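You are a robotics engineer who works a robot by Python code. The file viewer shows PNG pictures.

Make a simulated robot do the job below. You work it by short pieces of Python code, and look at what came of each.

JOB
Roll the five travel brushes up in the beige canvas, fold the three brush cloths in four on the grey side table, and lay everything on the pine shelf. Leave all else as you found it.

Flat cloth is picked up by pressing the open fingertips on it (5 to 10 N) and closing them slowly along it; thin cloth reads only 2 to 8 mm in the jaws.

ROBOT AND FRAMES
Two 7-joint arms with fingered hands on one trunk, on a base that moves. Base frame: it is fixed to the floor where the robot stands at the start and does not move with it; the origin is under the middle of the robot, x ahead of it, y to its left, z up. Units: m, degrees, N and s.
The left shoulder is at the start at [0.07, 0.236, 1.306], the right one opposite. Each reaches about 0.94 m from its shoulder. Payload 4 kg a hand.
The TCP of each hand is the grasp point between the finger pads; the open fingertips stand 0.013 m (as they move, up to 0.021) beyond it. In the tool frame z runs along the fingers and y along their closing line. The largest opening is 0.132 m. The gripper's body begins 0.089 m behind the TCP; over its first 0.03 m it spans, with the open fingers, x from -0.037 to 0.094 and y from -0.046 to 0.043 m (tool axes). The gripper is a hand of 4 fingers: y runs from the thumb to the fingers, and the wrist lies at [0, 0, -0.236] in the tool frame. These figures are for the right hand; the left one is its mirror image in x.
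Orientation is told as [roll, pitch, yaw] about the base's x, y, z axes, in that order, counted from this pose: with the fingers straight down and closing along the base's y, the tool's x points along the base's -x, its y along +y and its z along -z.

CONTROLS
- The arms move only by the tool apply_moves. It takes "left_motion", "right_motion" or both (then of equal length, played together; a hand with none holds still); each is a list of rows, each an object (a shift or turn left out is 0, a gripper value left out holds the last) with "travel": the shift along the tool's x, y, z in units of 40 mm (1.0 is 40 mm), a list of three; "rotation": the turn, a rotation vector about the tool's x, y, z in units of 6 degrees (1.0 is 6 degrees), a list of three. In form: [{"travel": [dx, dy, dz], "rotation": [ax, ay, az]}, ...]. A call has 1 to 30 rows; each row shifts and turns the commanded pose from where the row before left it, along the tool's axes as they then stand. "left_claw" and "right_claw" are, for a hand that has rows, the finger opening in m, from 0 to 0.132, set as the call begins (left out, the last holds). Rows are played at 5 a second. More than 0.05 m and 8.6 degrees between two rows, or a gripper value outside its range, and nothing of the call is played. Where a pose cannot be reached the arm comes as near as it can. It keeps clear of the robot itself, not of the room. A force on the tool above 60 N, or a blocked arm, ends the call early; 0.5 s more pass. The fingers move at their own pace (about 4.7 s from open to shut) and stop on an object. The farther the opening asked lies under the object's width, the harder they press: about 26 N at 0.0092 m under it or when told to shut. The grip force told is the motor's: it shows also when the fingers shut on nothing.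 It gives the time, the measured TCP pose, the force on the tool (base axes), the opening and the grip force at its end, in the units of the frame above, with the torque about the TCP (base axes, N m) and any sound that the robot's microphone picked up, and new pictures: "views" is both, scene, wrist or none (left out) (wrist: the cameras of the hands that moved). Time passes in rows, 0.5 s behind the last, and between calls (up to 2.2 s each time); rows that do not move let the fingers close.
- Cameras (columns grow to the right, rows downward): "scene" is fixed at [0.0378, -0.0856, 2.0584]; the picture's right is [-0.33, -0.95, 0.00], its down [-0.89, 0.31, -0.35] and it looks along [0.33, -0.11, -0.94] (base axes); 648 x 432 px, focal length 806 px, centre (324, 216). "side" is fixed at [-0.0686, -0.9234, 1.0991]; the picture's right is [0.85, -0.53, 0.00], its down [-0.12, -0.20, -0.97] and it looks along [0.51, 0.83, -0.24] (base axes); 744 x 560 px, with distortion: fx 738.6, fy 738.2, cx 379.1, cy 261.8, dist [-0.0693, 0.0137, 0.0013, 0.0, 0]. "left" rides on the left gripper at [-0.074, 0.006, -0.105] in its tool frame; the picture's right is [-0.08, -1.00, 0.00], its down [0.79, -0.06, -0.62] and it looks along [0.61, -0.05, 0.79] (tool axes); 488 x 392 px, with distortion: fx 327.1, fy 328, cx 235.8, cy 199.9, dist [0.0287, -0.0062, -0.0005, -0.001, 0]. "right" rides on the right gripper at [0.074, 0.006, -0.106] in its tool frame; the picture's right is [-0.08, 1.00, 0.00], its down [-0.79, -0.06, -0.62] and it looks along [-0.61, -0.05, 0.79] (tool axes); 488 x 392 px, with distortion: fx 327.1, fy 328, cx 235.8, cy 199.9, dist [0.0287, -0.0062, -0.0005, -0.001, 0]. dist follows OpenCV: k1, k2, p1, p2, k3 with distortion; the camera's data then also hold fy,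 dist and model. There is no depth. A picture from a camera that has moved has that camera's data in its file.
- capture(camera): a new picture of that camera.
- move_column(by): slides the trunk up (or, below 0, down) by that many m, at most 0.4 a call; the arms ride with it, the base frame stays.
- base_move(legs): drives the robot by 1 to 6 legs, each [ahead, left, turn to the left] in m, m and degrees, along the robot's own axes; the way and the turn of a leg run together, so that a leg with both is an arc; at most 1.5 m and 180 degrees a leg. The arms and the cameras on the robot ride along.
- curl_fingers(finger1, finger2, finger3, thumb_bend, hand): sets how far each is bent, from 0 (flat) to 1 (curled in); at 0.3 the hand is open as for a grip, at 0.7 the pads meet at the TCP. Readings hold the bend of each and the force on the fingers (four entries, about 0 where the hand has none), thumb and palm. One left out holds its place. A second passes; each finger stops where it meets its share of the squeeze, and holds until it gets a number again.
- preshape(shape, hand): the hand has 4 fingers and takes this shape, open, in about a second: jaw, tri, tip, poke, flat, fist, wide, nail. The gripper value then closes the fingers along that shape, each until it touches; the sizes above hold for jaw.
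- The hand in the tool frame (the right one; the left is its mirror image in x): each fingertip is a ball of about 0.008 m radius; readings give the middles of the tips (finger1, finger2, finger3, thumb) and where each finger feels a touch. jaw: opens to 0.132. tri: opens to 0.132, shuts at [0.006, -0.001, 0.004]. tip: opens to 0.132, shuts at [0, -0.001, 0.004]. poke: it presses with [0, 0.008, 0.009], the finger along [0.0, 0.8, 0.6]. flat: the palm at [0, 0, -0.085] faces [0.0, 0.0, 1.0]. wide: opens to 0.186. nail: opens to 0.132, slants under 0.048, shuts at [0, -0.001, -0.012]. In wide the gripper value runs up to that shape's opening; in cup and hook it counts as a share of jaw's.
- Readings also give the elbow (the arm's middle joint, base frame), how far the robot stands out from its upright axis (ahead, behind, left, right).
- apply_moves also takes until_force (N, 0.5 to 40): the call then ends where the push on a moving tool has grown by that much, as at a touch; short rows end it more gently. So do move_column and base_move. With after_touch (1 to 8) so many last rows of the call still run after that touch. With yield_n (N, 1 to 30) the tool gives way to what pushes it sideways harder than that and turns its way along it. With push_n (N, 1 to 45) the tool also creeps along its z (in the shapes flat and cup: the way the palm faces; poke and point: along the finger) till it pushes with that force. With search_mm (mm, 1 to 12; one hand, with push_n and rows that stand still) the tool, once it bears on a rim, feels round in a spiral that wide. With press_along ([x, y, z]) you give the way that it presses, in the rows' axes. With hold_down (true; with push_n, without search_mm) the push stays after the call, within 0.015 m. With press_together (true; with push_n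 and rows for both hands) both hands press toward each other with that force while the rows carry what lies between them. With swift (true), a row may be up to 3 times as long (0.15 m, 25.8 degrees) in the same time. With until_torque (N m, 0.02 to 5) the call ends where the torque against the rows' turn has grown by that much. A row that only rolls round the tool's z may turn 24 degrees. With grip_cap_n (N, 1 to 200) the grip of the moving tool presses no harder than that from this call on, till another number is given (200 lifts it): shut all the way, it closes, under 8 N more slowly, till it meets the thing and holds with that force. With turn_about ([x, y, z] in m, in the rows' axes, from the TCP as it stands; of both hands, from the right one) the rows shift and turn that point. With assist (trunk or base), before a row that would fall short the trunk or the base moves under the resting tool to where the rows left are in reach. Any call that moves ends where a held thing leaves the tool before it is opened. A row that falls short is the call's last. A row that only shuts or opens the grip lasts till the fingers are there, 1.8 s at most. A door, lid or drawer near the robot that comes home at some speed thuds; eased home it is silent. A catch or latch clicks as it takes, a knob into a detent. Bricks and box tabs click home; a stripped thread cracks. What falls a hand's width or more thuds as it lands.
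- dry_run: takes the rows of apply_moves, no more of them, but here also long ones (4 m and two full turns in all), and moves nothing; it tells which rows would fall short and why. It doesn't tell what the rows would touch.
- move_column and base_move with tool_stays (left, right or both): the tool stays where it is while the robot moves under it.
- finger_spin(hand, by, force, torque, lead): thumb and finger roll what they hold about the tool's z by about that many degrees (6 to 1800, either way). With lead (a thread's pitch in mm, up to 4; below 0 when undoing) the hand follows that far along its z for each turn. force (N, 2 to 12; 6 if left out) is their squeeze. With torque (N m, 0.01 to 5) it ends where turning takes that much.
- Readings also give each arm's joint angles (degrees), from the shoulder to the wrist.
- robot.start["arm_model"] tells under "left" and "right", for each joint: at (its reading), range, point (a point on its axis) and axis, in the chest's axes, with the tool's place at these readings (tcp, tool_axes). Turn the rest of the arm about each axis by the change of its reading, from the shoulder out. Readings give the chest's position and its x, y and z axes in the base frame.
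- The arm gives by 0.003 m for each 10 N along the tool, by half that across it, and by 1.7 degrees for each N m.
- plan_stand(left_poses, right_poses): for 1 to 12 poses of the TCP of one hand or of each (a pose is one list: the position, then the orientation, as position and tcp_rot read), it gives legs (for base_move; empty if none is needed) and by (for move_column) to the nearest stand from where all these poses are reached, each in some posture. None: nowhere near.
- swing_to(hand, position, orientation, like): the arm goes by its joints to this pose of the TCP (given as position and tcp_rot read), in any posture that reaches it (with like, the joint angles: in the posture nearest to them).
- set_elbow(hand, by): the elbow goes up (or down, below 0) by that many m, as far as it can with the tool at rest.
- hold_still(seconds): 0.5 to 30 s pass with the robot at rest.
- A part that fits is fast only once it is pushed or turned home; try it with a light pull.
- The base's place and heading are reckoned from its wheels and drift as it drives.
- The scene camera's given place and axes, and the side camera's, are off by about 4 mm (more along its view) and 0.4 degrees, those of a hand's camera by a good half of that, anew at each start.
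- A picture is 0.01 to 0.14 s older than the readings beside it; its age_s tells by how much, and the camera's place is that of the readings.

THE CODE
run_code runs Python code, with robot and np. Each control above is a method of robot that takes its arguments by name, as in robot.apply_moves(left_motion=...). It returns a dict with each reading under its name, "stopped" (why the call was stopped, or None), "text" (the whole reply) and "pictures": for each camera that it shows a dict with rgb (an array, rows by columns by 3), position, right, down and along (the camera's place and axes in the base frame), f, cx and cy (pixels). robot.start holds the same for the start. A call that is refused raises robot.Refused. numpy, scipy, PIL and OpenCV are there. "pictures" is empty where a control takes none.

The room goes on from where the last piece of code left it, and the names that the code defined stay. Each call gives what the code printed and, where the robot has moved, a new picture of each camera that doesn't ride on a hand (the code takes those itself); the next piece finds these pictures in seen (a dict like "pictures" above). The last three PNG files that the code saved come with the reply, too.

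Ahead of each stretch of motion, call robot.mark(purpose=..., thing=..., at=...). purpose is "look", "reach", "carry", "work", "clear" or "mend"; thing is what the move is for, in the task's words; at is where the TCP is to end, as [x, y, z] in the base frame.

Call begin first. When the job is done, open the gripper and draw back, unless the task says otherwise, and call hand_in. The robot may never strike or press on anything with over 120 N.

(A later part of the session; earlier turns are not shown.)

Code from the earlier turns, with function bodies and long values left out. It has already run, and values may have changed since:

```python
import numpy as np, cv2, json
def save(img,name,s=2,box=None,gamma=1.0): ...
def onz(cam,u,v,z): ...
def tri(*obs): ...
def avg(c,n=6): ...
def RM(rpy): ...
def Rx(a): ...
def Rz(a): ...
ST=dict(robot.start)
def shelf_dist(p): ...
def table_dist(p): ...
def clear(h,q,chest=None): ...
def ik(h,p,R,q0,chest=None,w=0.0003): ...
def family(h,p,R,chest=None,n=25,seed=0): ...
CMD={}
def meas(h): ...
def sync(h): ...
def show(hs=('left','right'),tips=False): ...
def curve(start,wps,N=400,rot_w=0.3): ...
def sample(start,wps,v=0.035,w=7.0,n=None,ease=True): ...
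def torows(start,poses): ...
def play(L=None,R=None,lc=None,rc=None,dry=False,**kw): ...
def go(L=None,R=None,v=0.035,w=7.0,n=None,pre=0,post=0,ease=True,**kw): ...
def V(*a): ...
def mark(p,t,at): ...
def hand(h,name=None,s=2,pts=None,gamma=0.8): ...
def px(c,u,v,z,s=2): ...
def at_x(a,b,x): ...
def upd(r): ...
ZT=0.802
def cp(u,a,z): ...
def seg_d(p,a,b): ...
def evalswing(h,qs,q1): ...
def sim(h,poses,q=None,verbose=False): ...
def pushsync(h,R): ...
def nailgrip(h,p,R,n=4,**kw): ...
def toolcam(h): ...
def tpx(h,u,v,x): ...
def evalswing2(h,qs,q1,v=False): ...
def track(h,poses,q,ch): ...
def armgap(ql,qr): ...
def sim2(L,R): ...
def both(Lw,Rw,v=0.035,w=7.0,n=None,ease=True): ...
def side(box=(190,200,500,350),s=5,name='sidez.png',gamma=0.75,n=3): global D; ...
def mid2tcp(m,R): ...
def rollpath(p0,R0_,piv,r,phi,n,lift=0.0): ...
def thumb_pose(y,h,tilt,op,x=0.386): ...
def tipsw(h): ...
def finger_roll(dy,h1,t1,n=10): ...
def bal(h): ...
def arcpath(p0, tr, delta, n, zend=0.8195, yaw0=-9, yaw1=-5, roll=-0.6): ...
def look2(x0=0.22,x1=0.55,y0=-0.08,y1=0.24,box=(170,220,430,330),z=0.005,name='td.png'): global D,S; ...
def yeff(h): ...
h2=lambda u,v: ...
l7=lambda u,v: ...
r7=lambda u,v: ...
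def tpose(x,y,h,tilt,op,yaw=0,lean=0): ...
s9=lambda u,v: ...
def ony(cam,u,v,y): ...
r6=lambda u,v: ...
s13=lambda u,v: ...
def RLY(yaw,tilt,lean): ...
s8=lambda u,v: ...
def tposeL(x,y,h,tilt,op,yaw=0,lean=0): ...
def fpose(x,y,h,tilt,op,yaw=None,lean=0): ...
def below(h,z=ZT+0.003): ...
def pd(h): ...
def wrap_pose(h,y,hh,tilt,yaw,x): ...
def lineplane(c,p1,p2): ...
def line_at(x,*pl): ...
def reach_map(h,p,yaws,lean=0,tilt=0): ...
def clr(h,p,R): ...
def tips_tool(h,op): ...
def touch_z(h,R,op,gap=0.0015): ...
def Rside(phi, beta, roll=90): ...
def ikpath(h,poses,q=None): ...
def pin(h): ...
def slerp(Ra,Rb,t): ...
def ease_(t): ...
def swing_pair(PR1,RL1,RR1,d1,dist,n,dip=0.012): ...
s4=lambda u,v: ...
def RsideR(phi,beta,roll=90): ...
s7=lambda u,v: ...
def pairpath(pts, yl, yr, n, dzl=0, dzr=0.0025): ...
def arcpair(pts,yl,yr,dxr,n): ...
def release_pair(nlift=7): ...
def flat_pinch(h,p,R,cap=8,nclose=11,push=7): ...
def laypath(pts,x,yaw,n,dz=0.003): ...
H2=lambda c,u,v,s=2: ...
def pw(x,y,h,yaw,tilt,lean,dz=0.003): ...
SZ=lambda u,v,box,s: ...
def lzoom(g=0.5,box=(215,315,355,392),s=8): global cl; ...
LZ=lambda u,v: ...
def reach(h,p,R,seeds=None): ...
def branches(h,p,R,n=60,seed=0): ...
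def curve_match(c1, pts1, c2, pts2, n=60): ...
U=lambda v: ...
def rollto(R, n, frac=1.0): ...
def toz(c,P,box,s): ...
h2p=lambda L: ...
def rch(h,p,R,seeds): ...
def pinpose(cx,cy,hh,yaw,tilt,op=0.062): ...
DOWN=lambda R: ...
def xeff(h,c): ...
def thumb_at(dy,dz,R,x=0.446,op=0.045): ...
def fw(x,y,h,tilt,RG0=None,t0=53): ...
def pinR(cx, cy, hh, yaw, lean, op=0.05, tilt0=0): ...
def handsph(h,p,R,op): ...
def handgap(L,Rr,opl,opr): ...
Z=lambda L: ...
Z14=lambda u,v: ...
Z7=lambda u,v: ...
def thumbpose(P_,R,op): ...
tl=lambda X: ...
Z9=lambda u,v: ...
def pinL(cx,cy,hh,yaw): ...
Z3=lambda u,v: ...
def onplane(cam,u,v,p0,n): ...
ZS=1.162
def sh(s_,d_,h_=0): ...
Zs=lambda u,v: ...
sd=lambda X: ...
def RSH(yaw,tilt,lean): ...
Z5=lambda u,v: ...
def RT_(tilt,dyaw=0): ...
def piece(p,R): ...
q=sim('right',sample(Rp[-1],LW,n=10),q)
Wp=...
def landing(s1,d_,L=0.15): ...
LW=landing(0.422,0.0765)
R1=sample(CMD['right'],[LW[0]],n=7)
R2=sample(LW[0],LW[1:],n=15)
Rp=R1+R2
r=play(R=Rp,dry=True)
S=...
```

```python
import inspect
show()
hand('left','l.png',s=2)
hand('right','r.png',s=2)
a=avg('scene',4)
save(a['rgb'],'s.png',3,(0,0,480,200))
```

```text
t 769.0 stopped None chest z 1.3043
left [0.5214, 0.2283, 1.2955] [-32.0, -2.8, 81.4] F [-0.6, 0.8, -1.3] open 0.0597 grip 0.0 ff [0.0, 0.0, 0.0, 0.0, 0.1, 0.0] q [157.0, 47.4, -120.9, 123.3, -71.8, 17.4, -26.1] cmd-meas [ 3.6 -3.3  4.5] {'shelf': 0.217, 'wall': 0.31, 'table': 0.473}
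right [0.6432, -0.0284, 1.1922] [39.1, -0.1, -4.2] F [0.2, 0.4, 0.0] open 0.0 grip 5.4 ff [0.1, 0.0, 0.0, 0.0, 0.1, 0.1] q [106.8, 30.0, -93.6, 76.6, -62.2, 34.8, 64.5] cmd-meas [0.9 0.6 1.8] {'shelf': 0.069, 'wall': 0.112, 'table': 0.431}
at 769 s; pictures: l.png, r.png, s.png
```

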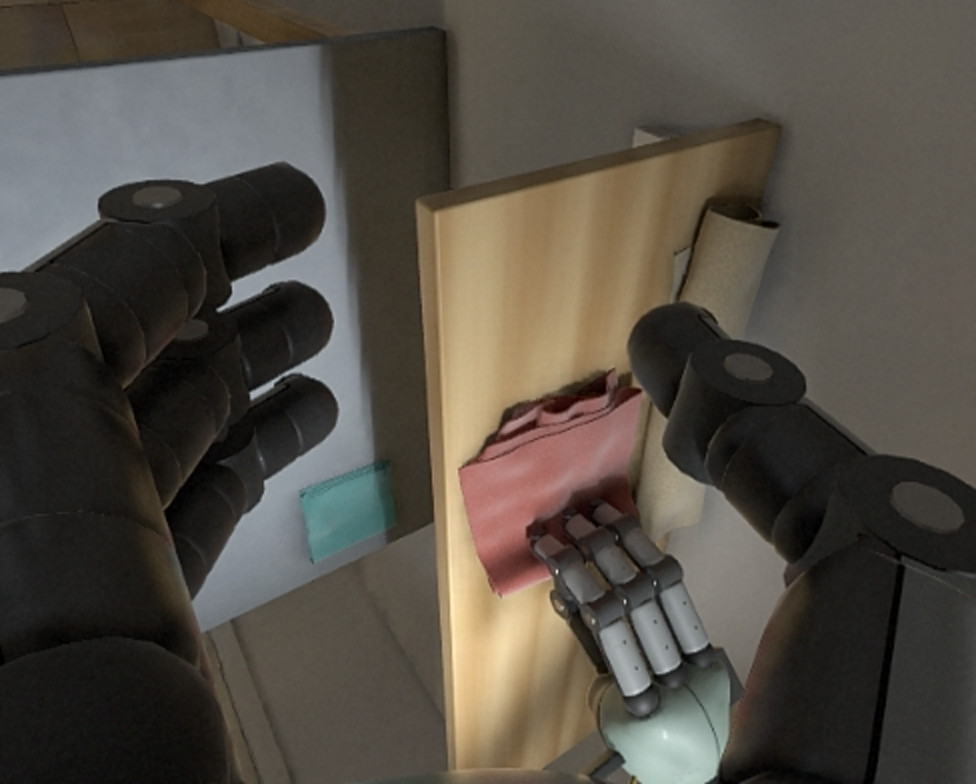

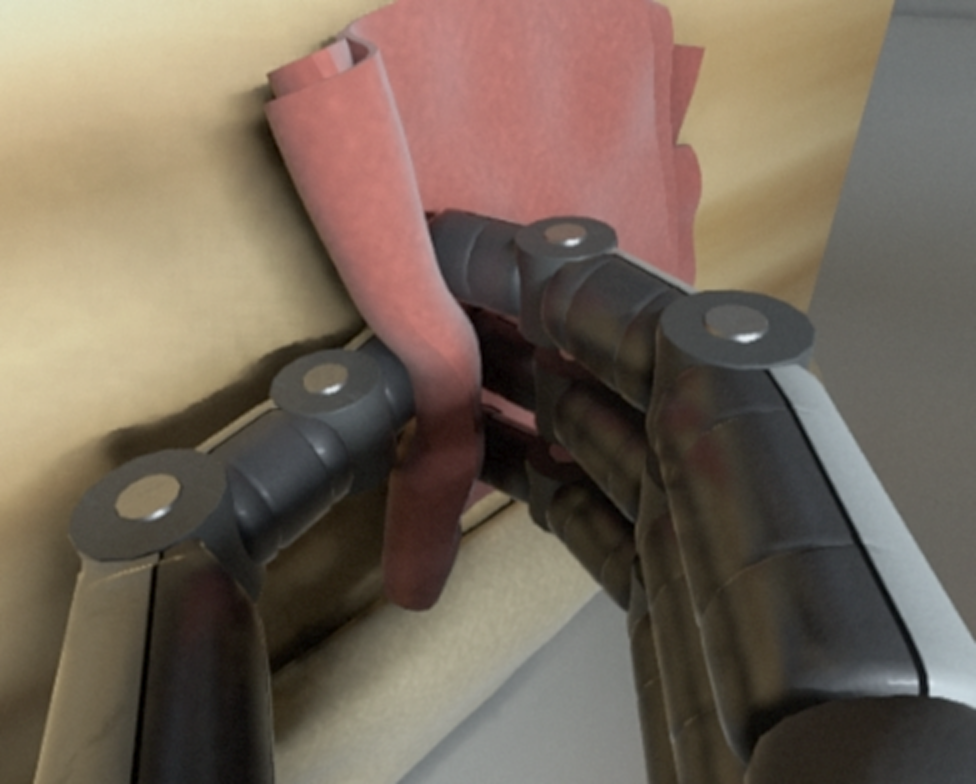

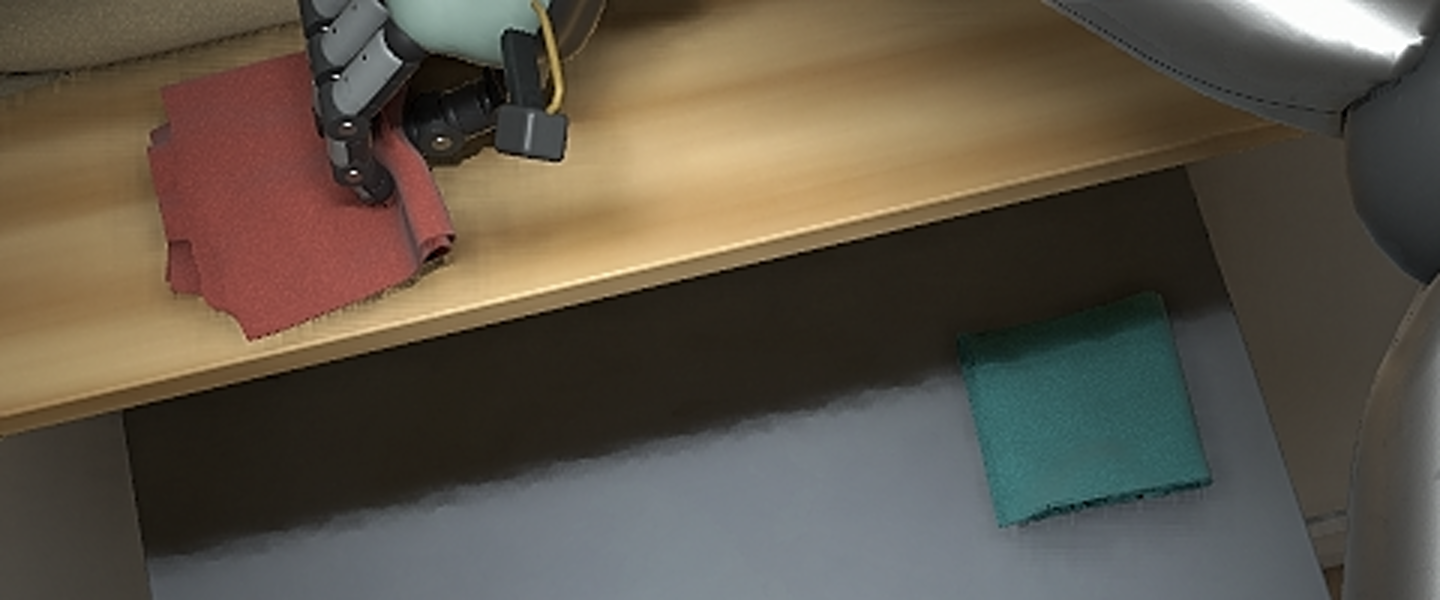

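```python
cl=avg('left',8)
save(cl['rgb'],'l.png',9,(215,170,335,305),0.7)
cr=avg('right',6)
save(cr['rgb'],'r.png',4,(110,0,390,180),0.9)
a=avg('scene',8)
save(a['rgb'],'s.png',9,(35,5,165,125),0.7)
```

```text
at 769 s; pictures: l.png, r.png, s.png
```

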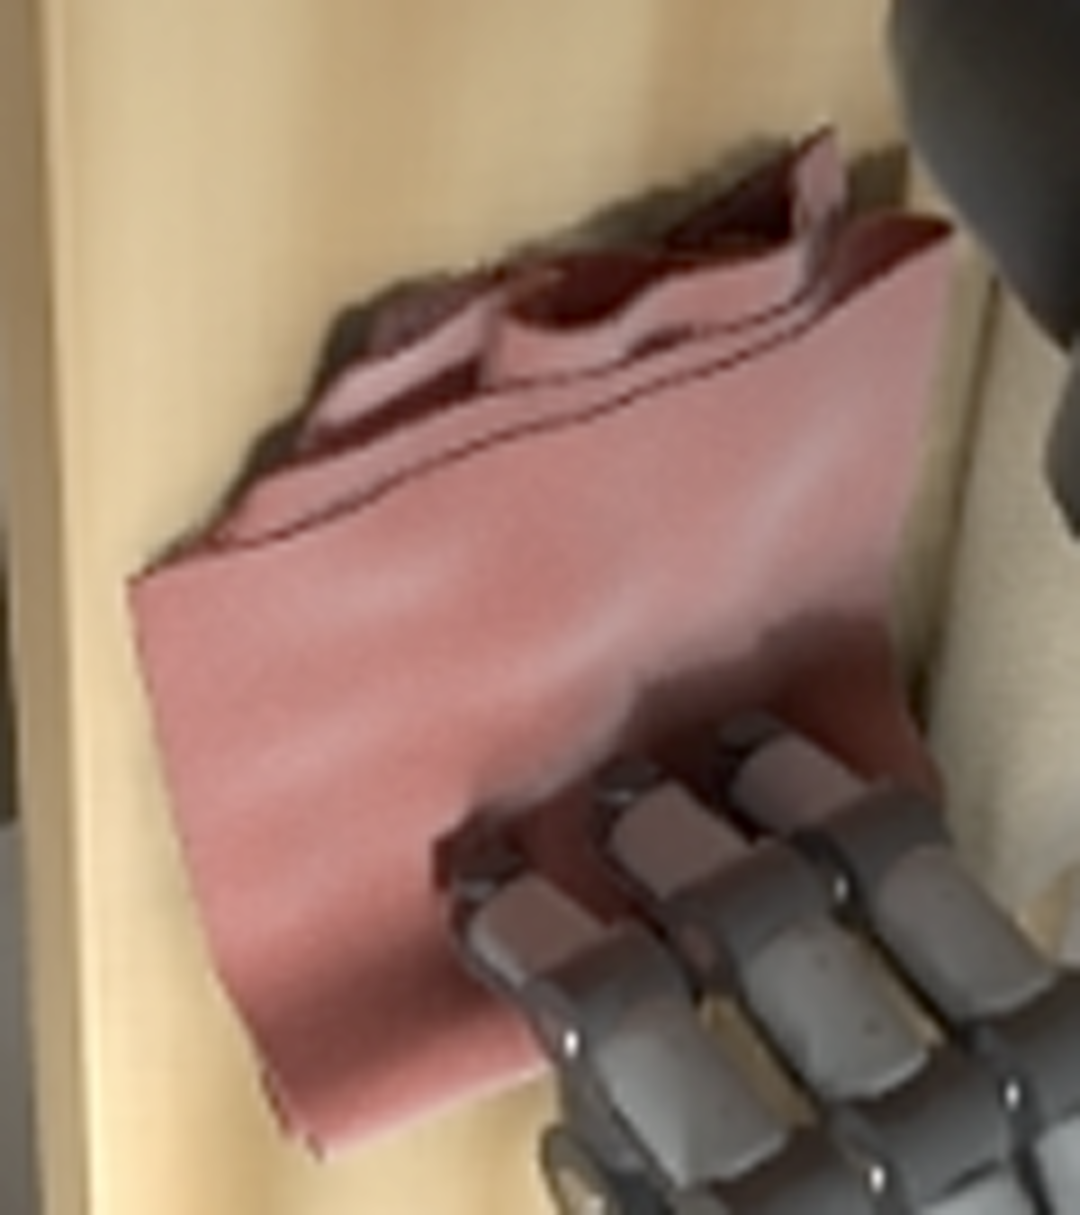

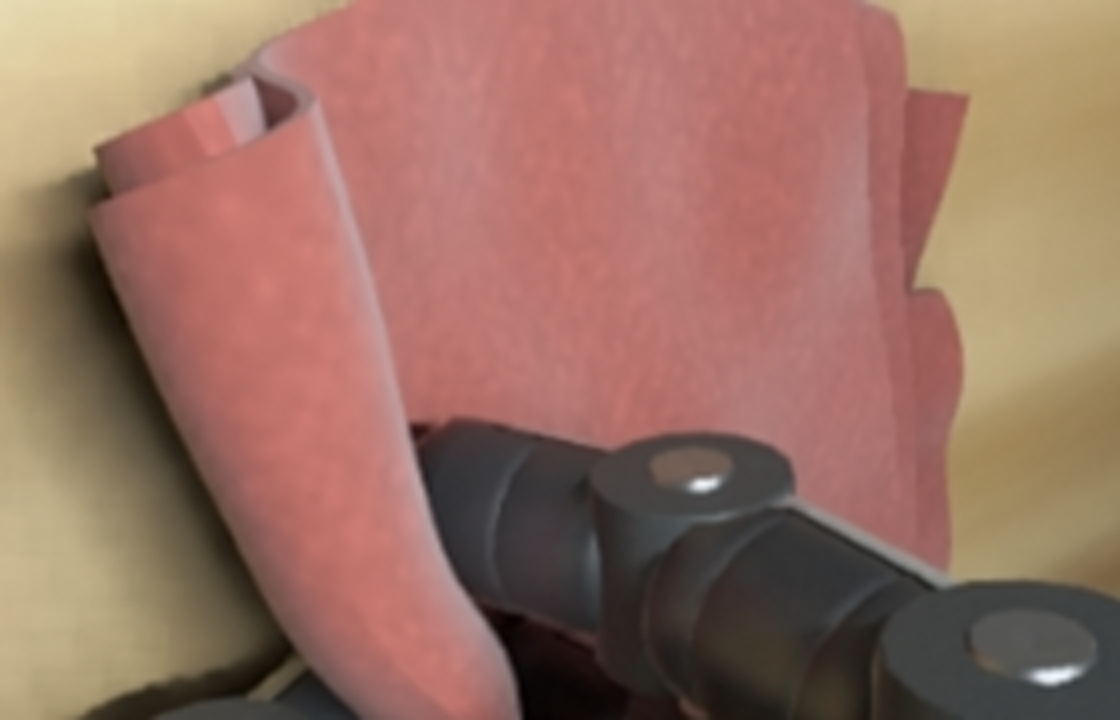

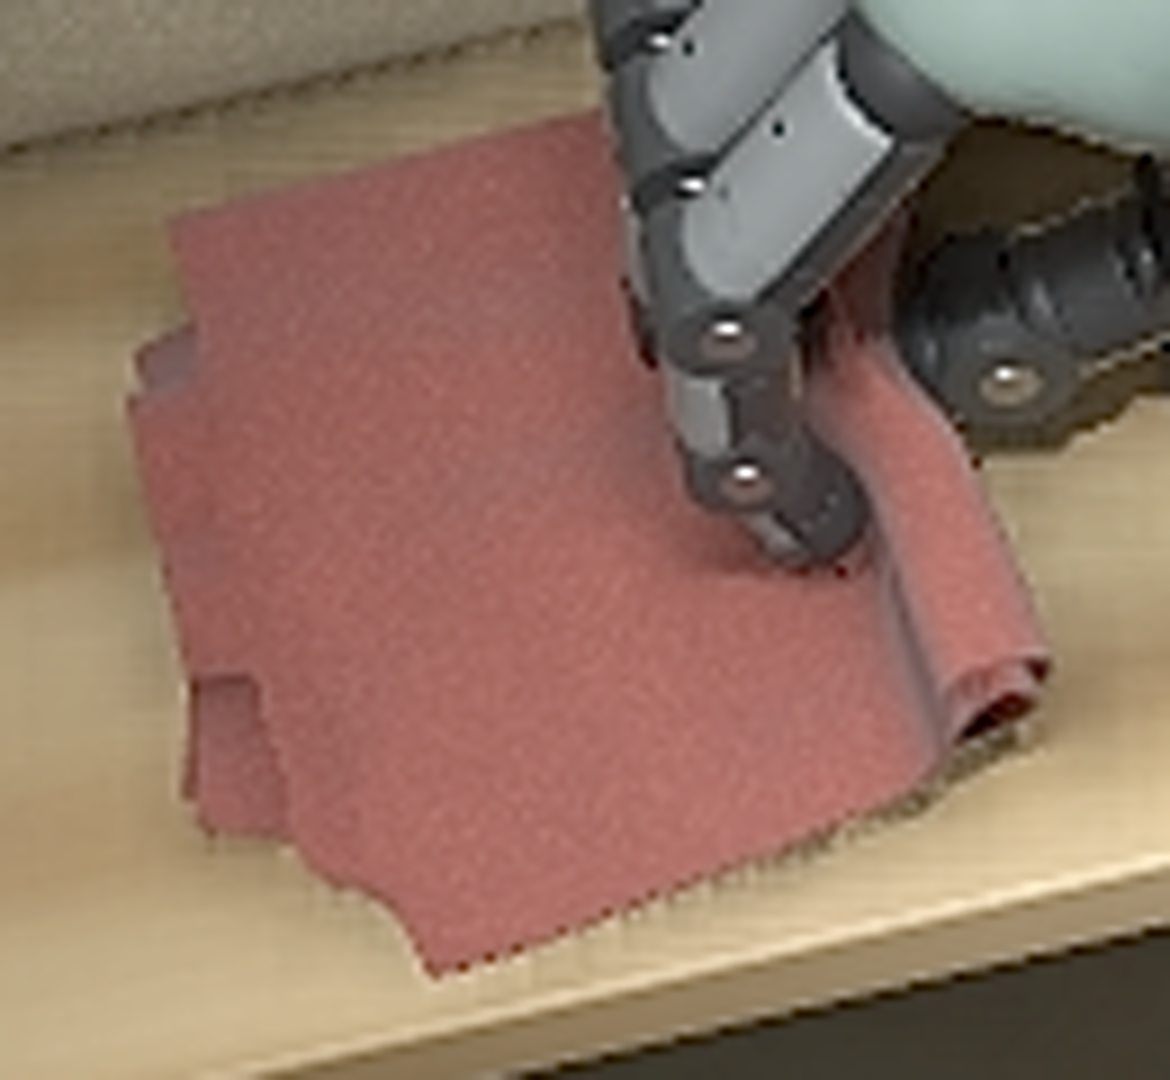

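```python
show(('right',),True)
print(ST['text'])
print(ST.keys())
```

```text
t 769.0 stopped None chest z 1.3043
right [0.6432, -0.0284, 1.1922] [39.1, -0.1, -4.2] F [0.2, 0.4, 0.0] open 0.0 grip 5.4 ff [0.1, 0.0, 0.0, 0.0, 0.1, 0.1] q [106.8, 30.0, -93.6, 76.6, -62.2, 34.8, 64.5] cmd-meas [0.9 0.6 1.8] {'shelf': 0.069, 'wall': 0.112, 'table': 0.431}
   tips [[0.0223, -0.0012, 0.0036], [-0.0004, 0.0033, 0.0069], [-0.0234, -0.0001, 0.0037], [0.0003, -0.0159, 0.0042]] bend [0.74, 0.71, 0.73, 0.67]
time_s: 769.0
left_position: [0.5214, 0.2283, 1.2955]
left_tcp_rot: [-32.0, -2.8, 81.4]
left_force: [-0.6, 0.8, -1.3]
left_wrist_torque: [-0.13, -0.18, -0.07]
left_opening: 0.0597
left_grasp_force: 0.0
left_shape: jaw
left_bend: [0.52, 0.52, 0.52, 0.52]
left_finger forces: [0.0, 0.0, 0.0, 0.0, 0.1, 0.0]
left_fingertips: [[-0.0234, 0.0382, 0.0042], [0.0002, 0.037, 0.0055], [0.023, 0.0376, 0.0052], [0.0006, -0.0395, 0.0047]]
left_joint angles: [157.0, 47.4, -120.9, 123.3, -71.8, 17.4, -26.1]
left_elbow: [0.1849, 0.473, 1.533]
right_position: [0.6432, -0.0284, 1.1922]
right_tcp_rot: [39.1, -0.1, -4.2]
right_force: [0.2, 0.4, 0.0]
right_wrist_torque: [-0.03, 0.03, -0.01]
right_opening: 0.0
right_grasp_force: 5.4
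right_shape: jaw
right_bend: [0.74, 0.71, 0.73, 0.67]
right_finger forces: [0.1, 0.0, 0.0, 0.0, 0.1, 0.1]
right_fingertips: [[0.0223, -0.0012, 0.0036], [-0.0004, 0.0033, 0.0069], [-0.0234, -0.0001, 0.0037], [0.0003, -0.0159, 0.0042]]
right_joint angles: [106.8, 30.0, -93.6, 76.6, -62.2, 34.8, 64.5]
right_elbow: [0.3741, -0.3819, 1.394]
right joints allow a turn about the tool's z of: [120.0, -270.0]
trunk travel left (down, up): [-0.785, 0.155]
robot x, y, heading: [0.001, -0.0015, 0.0]
stands out: [0.69, 0.29, 0.55, 0.46]
chest position: [0.0047, 0.0007, 1.3043]
chest axes: [[1.0, 0.0, -0.0036], [0.0, 1.0, -0.0005], [0.0036, 0.0005, 1.0]]
dict_keys(['stopped', 'text', 'time_s', 'left_position', 'left_tcp_rot', 'left_force', 'left_wrist_torque', 'left_opening', 'left_grasp_force', 'left_shape', 'left_bend', 'left_finger forces', 'left_fingertips', 'left_joint angles', 'left_elbow', 'right_position', 'right_tcp_rot', 'right_force', 'right_wrist_torque', 'right_opening', 'right_grasp_force', 'right_shape', 'right_bend', 'right_finger forces', 'right_fingertips', 'right_joint angles', 'right_elbow', 'trunk travel left (down, up)', 'robot x, y, heading', 'stands out', 'chest position', 'chest axes', 'pictures', 'arm_model', "left joints allow a turn about the tool's z of", "right joints allow a turn about the tool's z of", 'stopped in row 6 (left hand)', 'left_mean force', 'right_mean force', 'stopped in row 4 (left hand)', 'right hand out of reach, approached as far as the arm can', 'stopped in row 3 (right hand)', 'stopped in row 9 (left hand)', 'stopped in row 8 (left hand)', 'stopped in row 5 (left hand)', 'taken'])
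at 769 s; pictures: none, as the robot has not moved
```

```python
tg=sh(0.33,0.082,0.030)
mark('mend','red brush cloth',tg)
r=upd(robot.curl_fingers(finger1=0.70,finger3=0.70,hand='right'))
show(('right',),True)
rows=sample(CMD['right'],[(tg,RT_(39))],n=9)
play(R=rows,dry=True)
r=play(R=rows)
show(('right',),True)
cl=avg('left',5)
save(cl['rgb'],'l.png',7,(200,190,370,360),0.7)
cr=avg('right',4)
save(cr['rgb'],'r.png',3,(60,0,420,260),0.9)
a=avg('scene',6)
save(a['rgb'],'s.png',6,(35,0,255,135),0.7)
```

```text
t 770.3 stopped None chest z 1.3044
right [0.643, -0.0287, 1.1918] [39.1, -0.1, -4.2] F [0.1, 0.1, -0.2] open 0.0171 grip 0.1 ff [0.0, 0.0, 0.0, 0.1, 0.0, 0.0] q [106.7, 30.1, -93.6, 76.7, -62.2, 34.8, 64.5] cmd-meas [1.1 0.9 2.2] {'shelf': 0.068, 'wall': 0.112, 'table': 0.43}
   tips [[0.0234, 0.0065, 0.0056], [-0.0004, 0.0033, 0.0069], [-0.0232, 0.007, 0.0045], [0.0003, -0.0159, 0.0042]] bend [0.7, 0.71, 0.7, 0.67]
every row is in reach
right fingertips at the last pose, as now bent (base frame): [[0.619, -0.111, 1.19], [0.642, -0.114, 1.186], [0.665, -0.114, 1.19], [0.64, -0.13, 1.177]]
t 772.6 stopped None chest z 1.3044
right [0.6411, -0.1216, 1.1901] [39.2, -0.1, -4.2] F [0.1, 0.1, -0.3] open 0.0174 grip 0.0 ff [0.1, 0.0, 0.0, 0.0, 0.0, 0.0] q [108.2, 38.9, -96.1, 76.6, -66.6, 39.4, 54.9] cmd-meas [1.7 1.6 1.9] {'shelf': 0.066, 'wall': 0.107, 'table': 0.428}
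   tips [[0.0235, 0.0075, 0.0053], [-0.0004, 0.0033, 0.0069], [-0.0232, 0.007, 0.0045], [0.0003, -0.0159, 0.0042]] bend [0.7, 0.71, 0.7, 0.67]
at 773 s; pictures: scene, side, l.png, r.png, s.png
```

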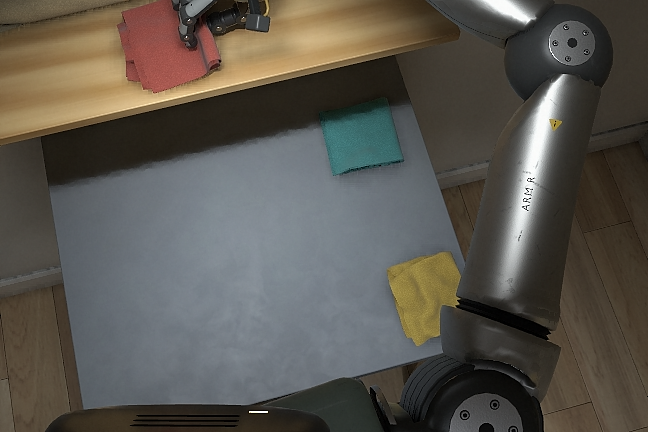

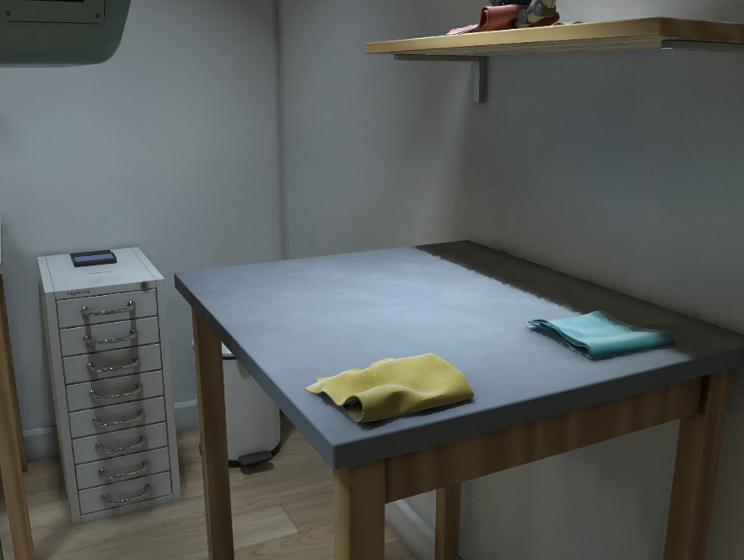

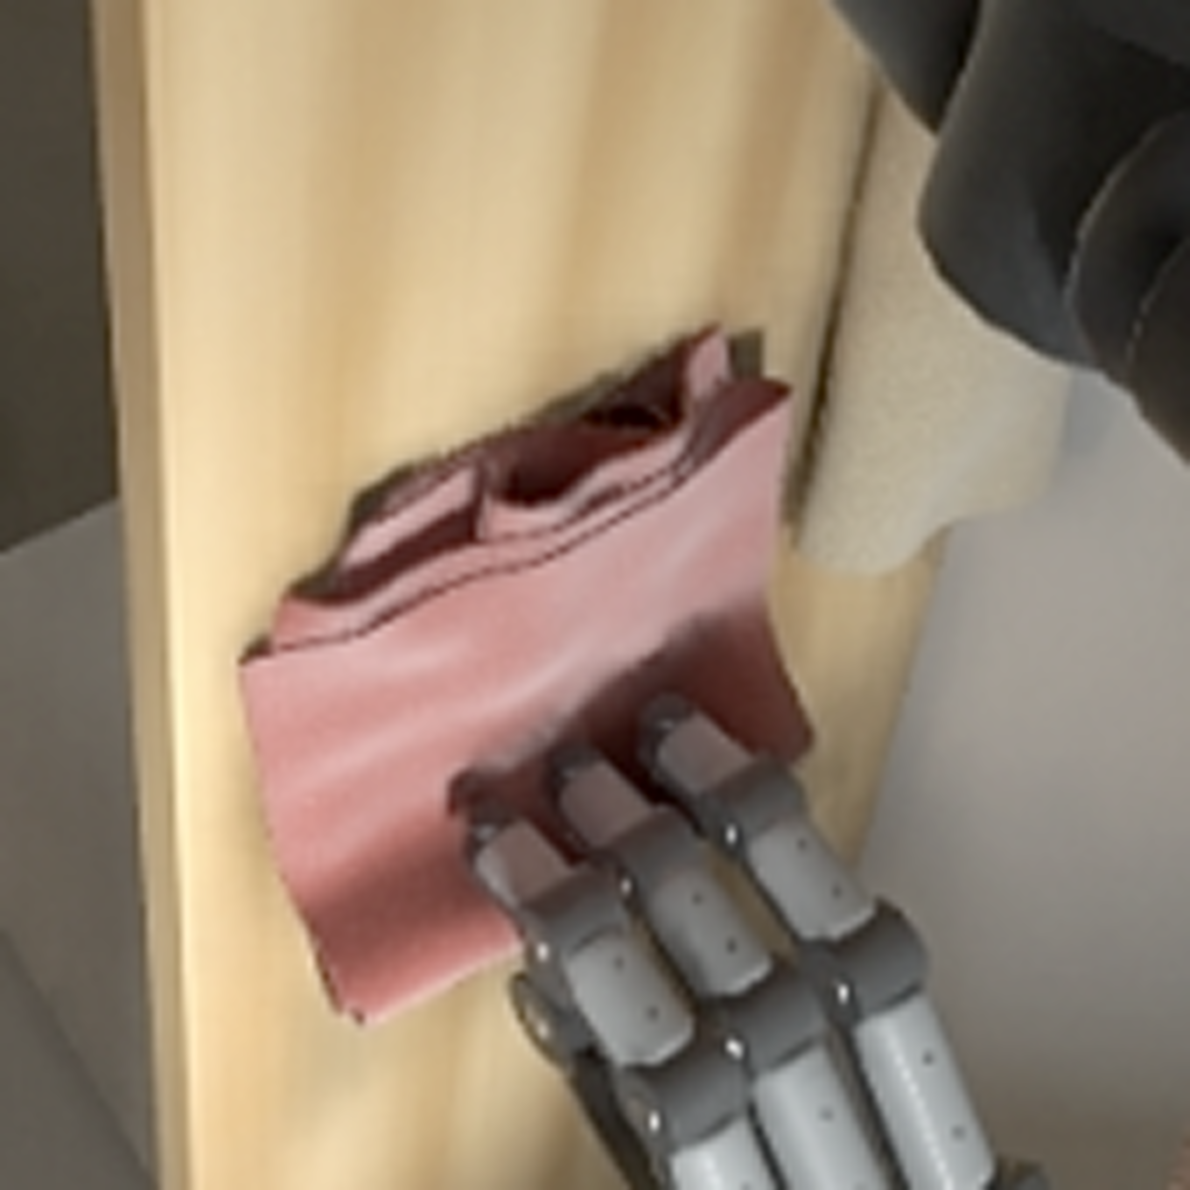

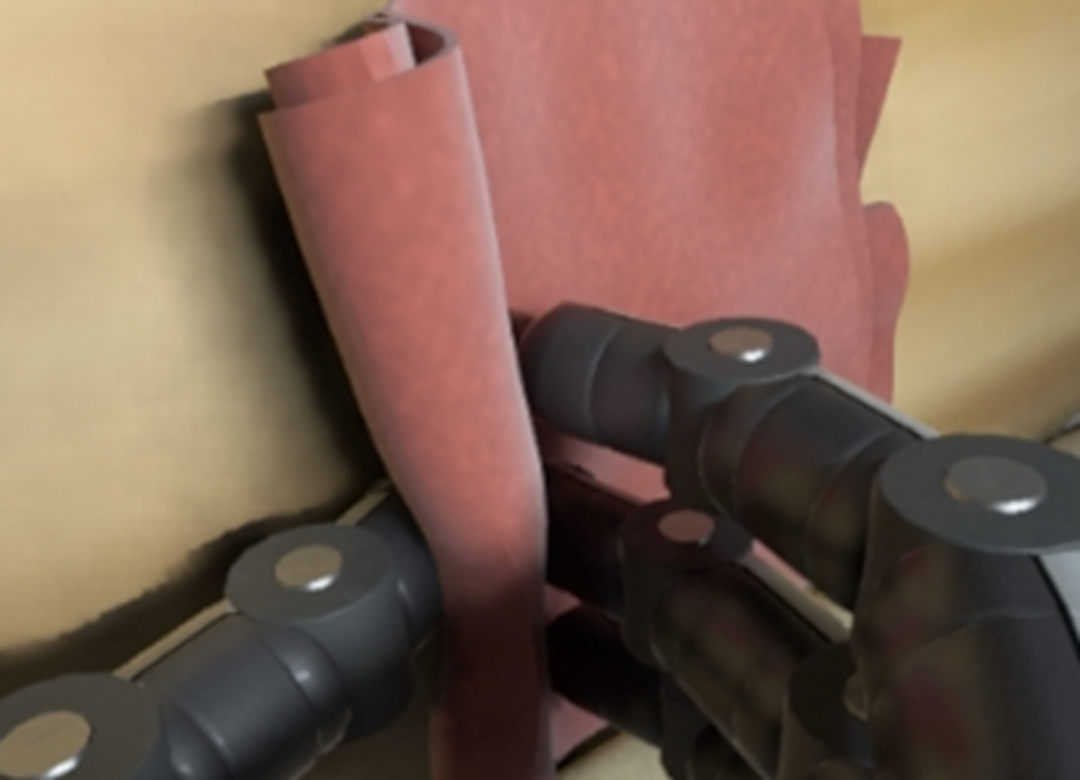

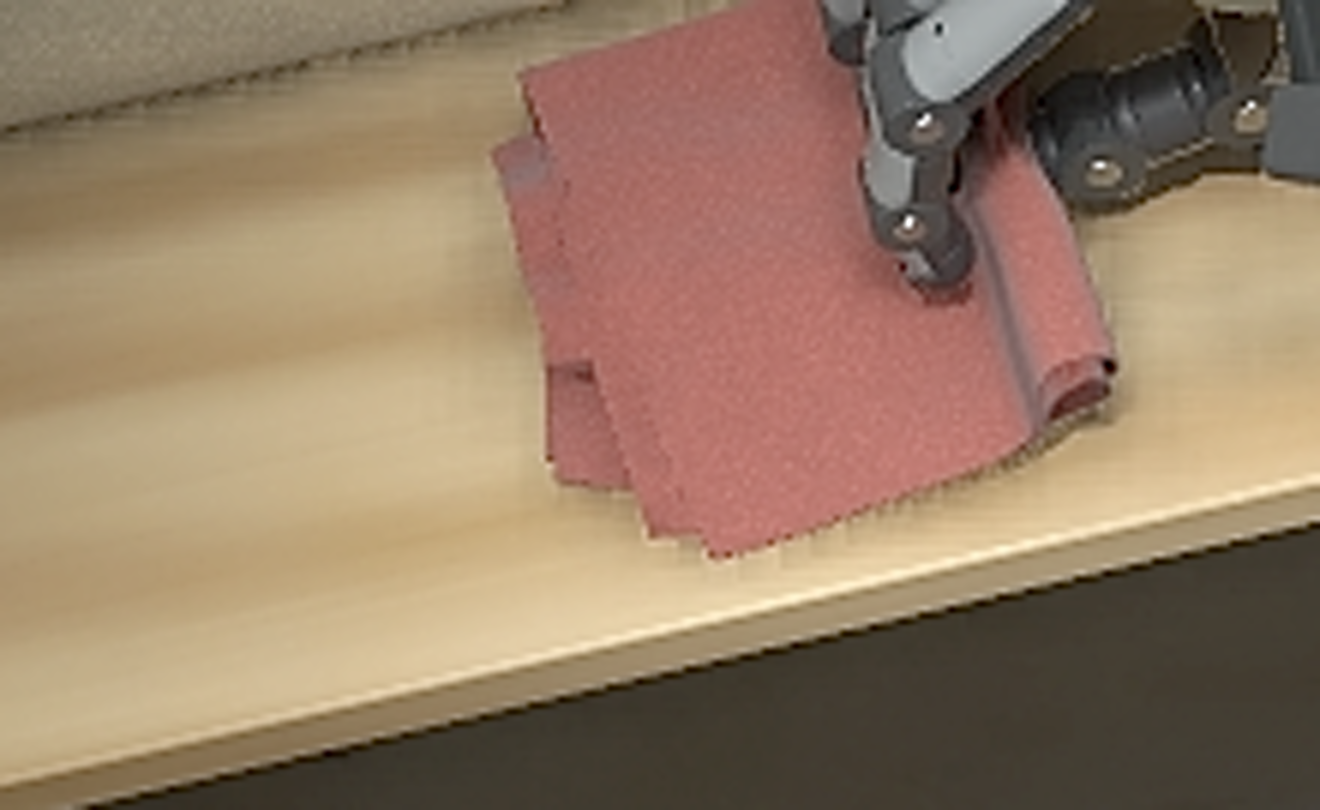

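```python
def zp(u,v,box,s): return (box[0]+(u+.5)/s-.5,box[1]+(v+.5)/s-.5)
bs=(35,0,255,135);bl=(200,190,370,360)
pairs={'low back':((492,155),(718,325)),'top back':((520,75),(790,388)),'ply2 front':((555,482),(335,560)),'ply3 front':((650,540),(280,600)),'ply4 front':((712,558),(240,662)),'pleat':((548,370),(482,520))}
def tri2(c1_,p1,c2_,p2):
    o1,o2=np.array(c1_['position']),np.array(c2_['position'])
    d1=toray(c1_,p1);d2=toray(c2_,p2)
    t=np.linalg.lstsq(np.stack([d1,-d2],1),o2-o1,rcond=None)[0]
    return (o1+t[0]*d1+o2+t[1]*d2)/2,np.linalg.norm(o1+t[0]*d1-o2-t[1]*d2)
```

```text
at 773 s; pictures: none, as the robot has not moved
```

```python
for k,(p1,p2) in pairs.items():
    X,e=tri((a,*SZ(*p1,bs,6)),(cl,*SZ(*p2,bl,7)))
    print(k,np.round(sd(X),4),e,' left on shelf h=.005:',np.round(sd(onz(cl,*SZ(*p2,bl,7),ZS+0.005)),4),' scene h=.005',np.round(sd(onz(a,*SZ(*p1,bs,6),ZS+0.005)),4))
print('ply1 front',np.round(sd(onz(cl,*SZ(385,490,bl,7),ZS+0.002)),4))
# shelf front edge in left cam
for p in [(180,900),(145,100)]:
    print('edge',np.round(sd(onz(cl,*SZ(*p,bl,7),ZS)),4))
for p in [(300,720),(1200,505)]:
    print('edge sc',np.round(sd(onz(a,*SZ(*p,bs,6),ZS)),4))
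print(sd(cl['position']),sd(a['position']))
side((420,0,620,60),6,n=6)
```

```text
low back [ 0.4279  0.1239 -0.0016] [0.0011, 0.0011]  left on shelf h=.005: [0.4378 0.1151 0.005 ]  scene h=.005 [0.4274 0.1204 0.005 ]
top back [0.417  0.1326 0.0115] [0.0013, 0.0013]  left on shelf h=.005: [0.4081 0.1383 0.005 ]  scene h=.005 [0.4181 0.139  0.005 ]
ply2 front [0.4275 0.0315 0.0076] [0.0038, 0.0038]  left on shelf h=.005: [0.4265 0.0287 0.005 ]  scene h=.005 [0.4282 0.0376 0.005 ]
ply3 front [ 0.4121  0.0226 -0.0024] [0.0006, 0.0006]  left on shelf h=.005: [0.4233 0.0172 0.005 ]  scene h=.005 [0.4114 0.0188 0.005 ]
ply4 front [ 0.4002  0.0144 -0.0023] [0.0011, 0.0011]  left on shelf h=.005: [0.4122 0.0088 0.005 ]  scene h=.005 [0.3996 0.0113 0.005 ]
pleat [0.4239 0.0587 0.0108] [0.0017, 0.0017]  left on shelf h=.005: [0.4166 0.0613 0.005 ]  scene h=.005 [0.4249 0.0646 0.005 ]
ply1 front [0.4341 0.0412 0.002 ]
edge [ 0.3424 -0.0031  0.    ]
edge [ 0.5396 -0.0015  0.    ]
edge sc [ 0.4895 -0.0013  0.    ]
edge sc [0.2983 0.0005 0.    ]
[ 0.742  -0.1205  0.2235] [ 0.32   -0.5239  0.8964]
at 773 s; pictures: sidez.png
```

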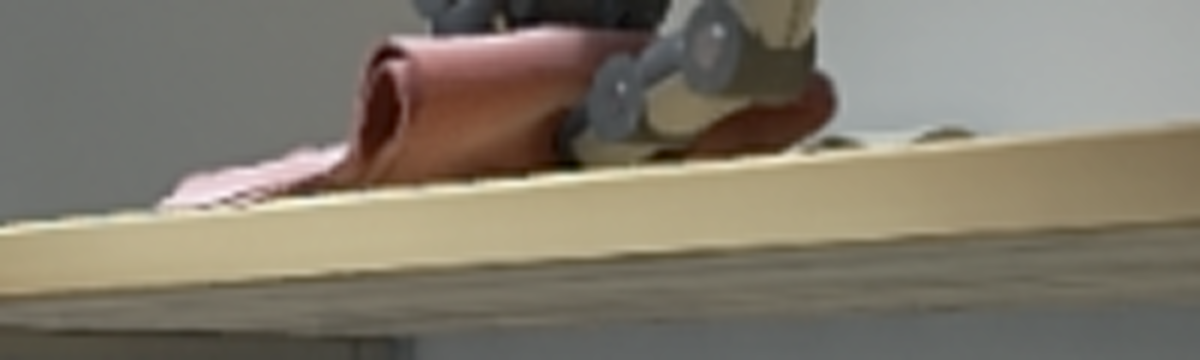

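```python
qr=np.array(ST['right_joint angles']);ch=np.array(ST['chest position'])
for dz in (0,0.15):
  for s_ in (0.1,0.25,0.42):
    for h_ in (0.03,0.15):
        out=[]
        for t in (30,15,0,-15,-30,-40):
            best=min((ik('right',sh(s_,0.08,h_),RT_(t),q0,ch+V(0,0,dz)) for q0 in (qr,[120,10,-110,90,-60,70,40])),key=lambda x:x[1])
            out.append(round(best[1],2))
        print(dz,s_,h_,out)
ql=np.array(ST['left_joint angles'])
print('left')
for s_ in (0.33,0.42):
  for th in (20,30,40,50):
    R=Rz(-4.2)@Rx(-th)@Rz(90)
    q,e=ik('left',sh(s_,0.08,0.016),R,ql)
    print(s_,th,R[:,2].round(2),q.round(0),round(e,3),clear('left',q))
```

```text
0 0.1 0.03 [0.0, 0.0, 0.0, 0.02, 0.2, 0.38]
0 0.1 0.15 [0.17, 0.21, 0.28, 0.38, 0.53, 0.66]
0 0.25 0.03 [0.0, 0.0, 0.0, 0.0, 0.21, 0.39]
0 0.25 0.15 [0.0, 0.0, 0.13, 0.3, 0.49, 0.64]
0 0.42 0.03 [0.0, 0.0, 0.0, 0.19, 0.49, 0.71]
0 0.42 0.15 [0.0, 0.0, 0.22, 0.46, 0.7, 0.9]
0.15 0.1 0.03 [0.0, 0.0, 0.0, 0.0, 0.0, 0.1]
0.15 0.1 0.15 [0.0, 0.0, 0.0, 0.0, 0.13, 0.31]
0.15 0.25 0.03 [0.0, 0.0, 0.0, 0.0, 0.0, 0.22]
0.15 0.25 0.15 [0.0, 0.0, 0.0, 0.0, 0.16, 0.34]
0.15 0.42 0.03 [0.0, 0.0, 0.0, 0.04, 0.37, 0.61]
0.15 0.42 0.15 [0.0, 0.0, 0.0, 0.14, 0.45, 0.68]
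left
0.33 20 [0.03 0.34 0.94] [  87.  -21. -145.   51.  -30. -113. -170.] 1.638 {'shelf': -0.023, 'wall': 0.107, 'table': 0.177}
0.33 30 [0.04 0.5  0.87] [  85.  -21. -139.   49.  -26. -113. -170.] 1.675 {'shelf': -0.026, 'wall': 0.109, 'table': 0.187}
0.33 40 [0.05 0.64 0.77] [  84.  -21. -132.   48.  -21. -113. -170.] 1.705 {'shelf': -0.031, 'wall': 0.111, 'table': 0.203}
0.33 50 [0.06 0.76 0.64] [  82.  -21. -124.   47.  -17. -113. -170.] 1.723 {'shelf': -0.038, 'wall': 0.113, 'table': 0.225}
0.42 20 [0.03 0.34 0.94] [  76.  -21. -145.   29.  -26. -113. -168.] 1.342 {'shelf': -0.014, 'wall': 0.077, 'table': 0.156}
0.42 30 [0.04 0.5  0.87] [  75.  -21. -145.   27.  -18. -113. -170.] 1.322 {'shelf': -0.017, 'wall': 0.076, 'table': 0.155}
0.42 40 [0.05 0.64 0.77] [  74.  -21. -145.   26.  -12. -113. -170.] 1.352 {'shelf': -0.018, 'wall': 0.075, 'table': 0.154}
0.42 50 [0.06 0.76 0.64] [  76.  -21. -132.   30.  -10. -113. -170.] 1.391 {'shelf': -0.016, 'wall': 0.078, 'table': 0.191}
at 773 s; pictures: none, as the robot has not moved
```

```python
for s_ in (0.33,0.42):
  for th in (10,20,30,40,50):
    R=Rz(-4.2)@Rx(-th)@RM([0,0,90])
    q,e=ik('left',sh(s_,0.08,0.016),R,ql)
    print(s_,th,R[:,2].round(2),q.round(0),round(e,3),clear('left',q))
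for t in (15,25,39,55):
  for h_ in (0.03,0.15):
    R=RT_(t)@Rz(-180)
    q0=qr.copy();q0[6]-=180
    q,e=ik('right',sh(0.3,0.08,h_),R,q0)
    print('flip',t,h_,q.round(0),round(e,3),clear('right',q))
```

```text
0.33 10 [-0.01 -0.17 -0.98] [ 123.  -21. -142.   43.  -41.   70.   -7.] 0.0 {'shelf': 0.074, 'wall': 0.103, 'table': 0.436}
0.33 20 [-0.03 -0.34 -0.94] [ 120.  -10. -127.   50.  -47.   59.  -14.] 0.0 {'shelf': 0.069, 'wall': 0.103, 'table': 0.431}
0.33 30 [-0.04 -0.5  -0.87] [ 115.   -0. -116.   56.  -48.   50.  -17.] 0.0 {'shelf': 0.049, 'wall': 0.103, 'table': 0.411}
0.33 40 [-0.05 -0.64 -0.77] [ 110.    8. -108.   63.  -44.   45.  -17.] 0.0 {'shelf': 0.027, 'wall': 0.103, 'table': 0.389}
0.33 50 [-0.06 -0.76 -0.64] [ 104.   15. -102.   67.  -38.   42.  -17.] 0.0 {'shelf': 0.004, 'wall': 0.103, 'table': 0.366}
0.42 10 [-0.01 -0.17 -0.98] [ 125.   -8. -136.   55.  -53.   61.  -21.] 0.0 {'shelf': 0.074, 'wall': 0.103, 'table': 0.436}
0.42 20 [-0.03 -0.34 -0.94] [ 121.    2. -124.   59.  -54.   54.  -23.] 0.0 {'shelf': 0.069, 'wall': 0.103, 'table': 0.431}
0.42 30 [-0.04 -0.5  -0.87] [ 117.   11. -116.   64.  -51.   50.  -23.] 0.0 {'shelf': 0.049, 'wall': 0.103, 'table': 0.411}
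0.42 40 [-0.05 -0.64 -0.77] [ 112.   19. -110.   68.  -46.   48.  -22.] 0.0 {'shelf': 0.027, 'wall': 0.103, 'table': 0.389}
0.42 50 [-0.06 -0.76 -0.64] [ 106.   25. -105.   71.  -39.   47.  -22.] 0.0 {'shelf': 0.004, 'wall': 0.103, 'table': 0.366}
flip 15 0.03 [ 119.   24. -110.   66.  -82.   38. -132.] 0.0 {'shelf': 0.086, 'wall': 0.053, 'table': 0.448}
flip 15 0.15 [ 138.    9. -142.   56.  -70.   72. -133.] 0.0 {'shelf': 0.206, 'wall': 0.053, 'table': 0.464}
flip 25 0.03 [ 116.   31. -105.   70.  -77.   39. -131.] 0.0 {'shelf': 0.08, 'wall': 0.053, 'table': 0.442}
flip 25 0.15 [ 133.   19. -126.   56.  -77.   64. -136.] 0.0 {'shelf': 0.2, 'wall': 0.053, 'table': 0.464}
flip 39 0.03 [ 109.   41.  -98.   75.  -68.   42. -129.] 0.0 {'shelf': 0.065, 'wall': 0.053, 'table': 0.427}
flip 39 0.15 [ 124.   32. -107.   61.  -77.   56. -134.] 0.0 {'shelf': 0.185, 'wall': 0.053, 'table': 0.464}
flip 55 0.03 [  99.   49.  -90.   78.  -57.   47. -127.] 0.0 {'shelf': 0.043, 'wall': 0.053, 'table': 0.405}
flip 55 0.15 [ 113.   43.  -92.   69.  -67.   54. -127.] 0.0 {'shelf': 0.163, 'wall': 0.053, 'table': 0.464}
at 773 s; pictures: none, as the robot has not moved
```

```python
tg=sh(0.425,0.082,0.150)
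mark('mend','red brush cloth',tg)
r=upd(robot.curl_fingers(finger1=0.705,finger2=0.75,finger3=0.705,hand='right'))
show(('right',),True)
rows=sample(CMD['right'],[(sh(0.345,0.082,0.06),RT_(32)),(sh(0.385,0.082,0.11),RT_(22)),(tg,RT_(15))],n=12)
sim('right',rows)
d=play(R=rows,dry=True)
if 'every row' in d['text'] and ST['right_fingertips'][1][1]-ST['right_fingertips'][3][1]<0.0205:
    r=play(R=rows)
    show(('right',),True)
    cl=avg('left',5)
    save(cl['rgb'],'l.png',4,(200,130,460,392),0.7)
    cr=avg('right',4)
    save(cr['rgb'],'r.png',2,(0,0,488,392),0.9)
    side((400,0,620,60),6,n=4)
```

```text
t 773.7 stopped None chest z 1.3044
right [0.6412, -0.121, 1.1898] [39.1, -0.1, -4.2] F [0.1, 0.5, -0.1] open 0.0147 grip 0.1 ff [0.0, 0.0, 0.0, 0.1, 0.0, 0.0] q [108.2, 38.8, -96.1, 76.6, -66.6, 39.4, 55.0] cmd-meas [1.6 1.  2.2] {'shelf': 0.066, 'wall': 0.107, 'table': 0.428}
   tips [[0.0235, 0.0075, 0.0053], [0.0001, 0.0084, 0.0074], [-0.0232, 0.007, 0.0045], [0.0001, -0.0109, 0.0027]] bend [0.7, 0.69, 0.7, 0.67]
sim right end q [ 132.   -8. -142.   40.  -72.   79.   52.] err 0.0 {'shelf': 0.073, 'wall': 0.101, 'table': 0.435}
every row is in reach
right fingertips at the last pose, as now bent (base frame): [[0.626, -0.016, 1.307], [0.649, -0.016, 1.305], [0.672, -0.02, 1.307], [0.647, -0.037, 1.305]]
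t 777.3 stopped None chest z 1.3055
right [0.6484, -0.0259, 1.3099] [15.0, 0.0, -4.2] F [0.2, 0.1, -0.6] open 0.0147 grip 0.0 ff [0.1, 0.0, 0.1, 0.0, 0.0, 0.0] q [133.7, -4.2, -137.7, 46.7, -68.1, 74.1, 57.8] cmd-meas [1.4 0.7 2.1] {'shelf': 0.207, 'wall': 0.107, 'table': 0.465}
   tips [[0.0235, 0.0075, 0.0053], [0.0005, 0.0077, 0.0076], [-0.0232, 0.007, 0.0045], [0.0001, -0.0109, 0.0027]] bend [0.7, 0.69, 0.7, 0.67]
at 779 s; pictures: scene, side, l.png, r.png, sidez.png
```

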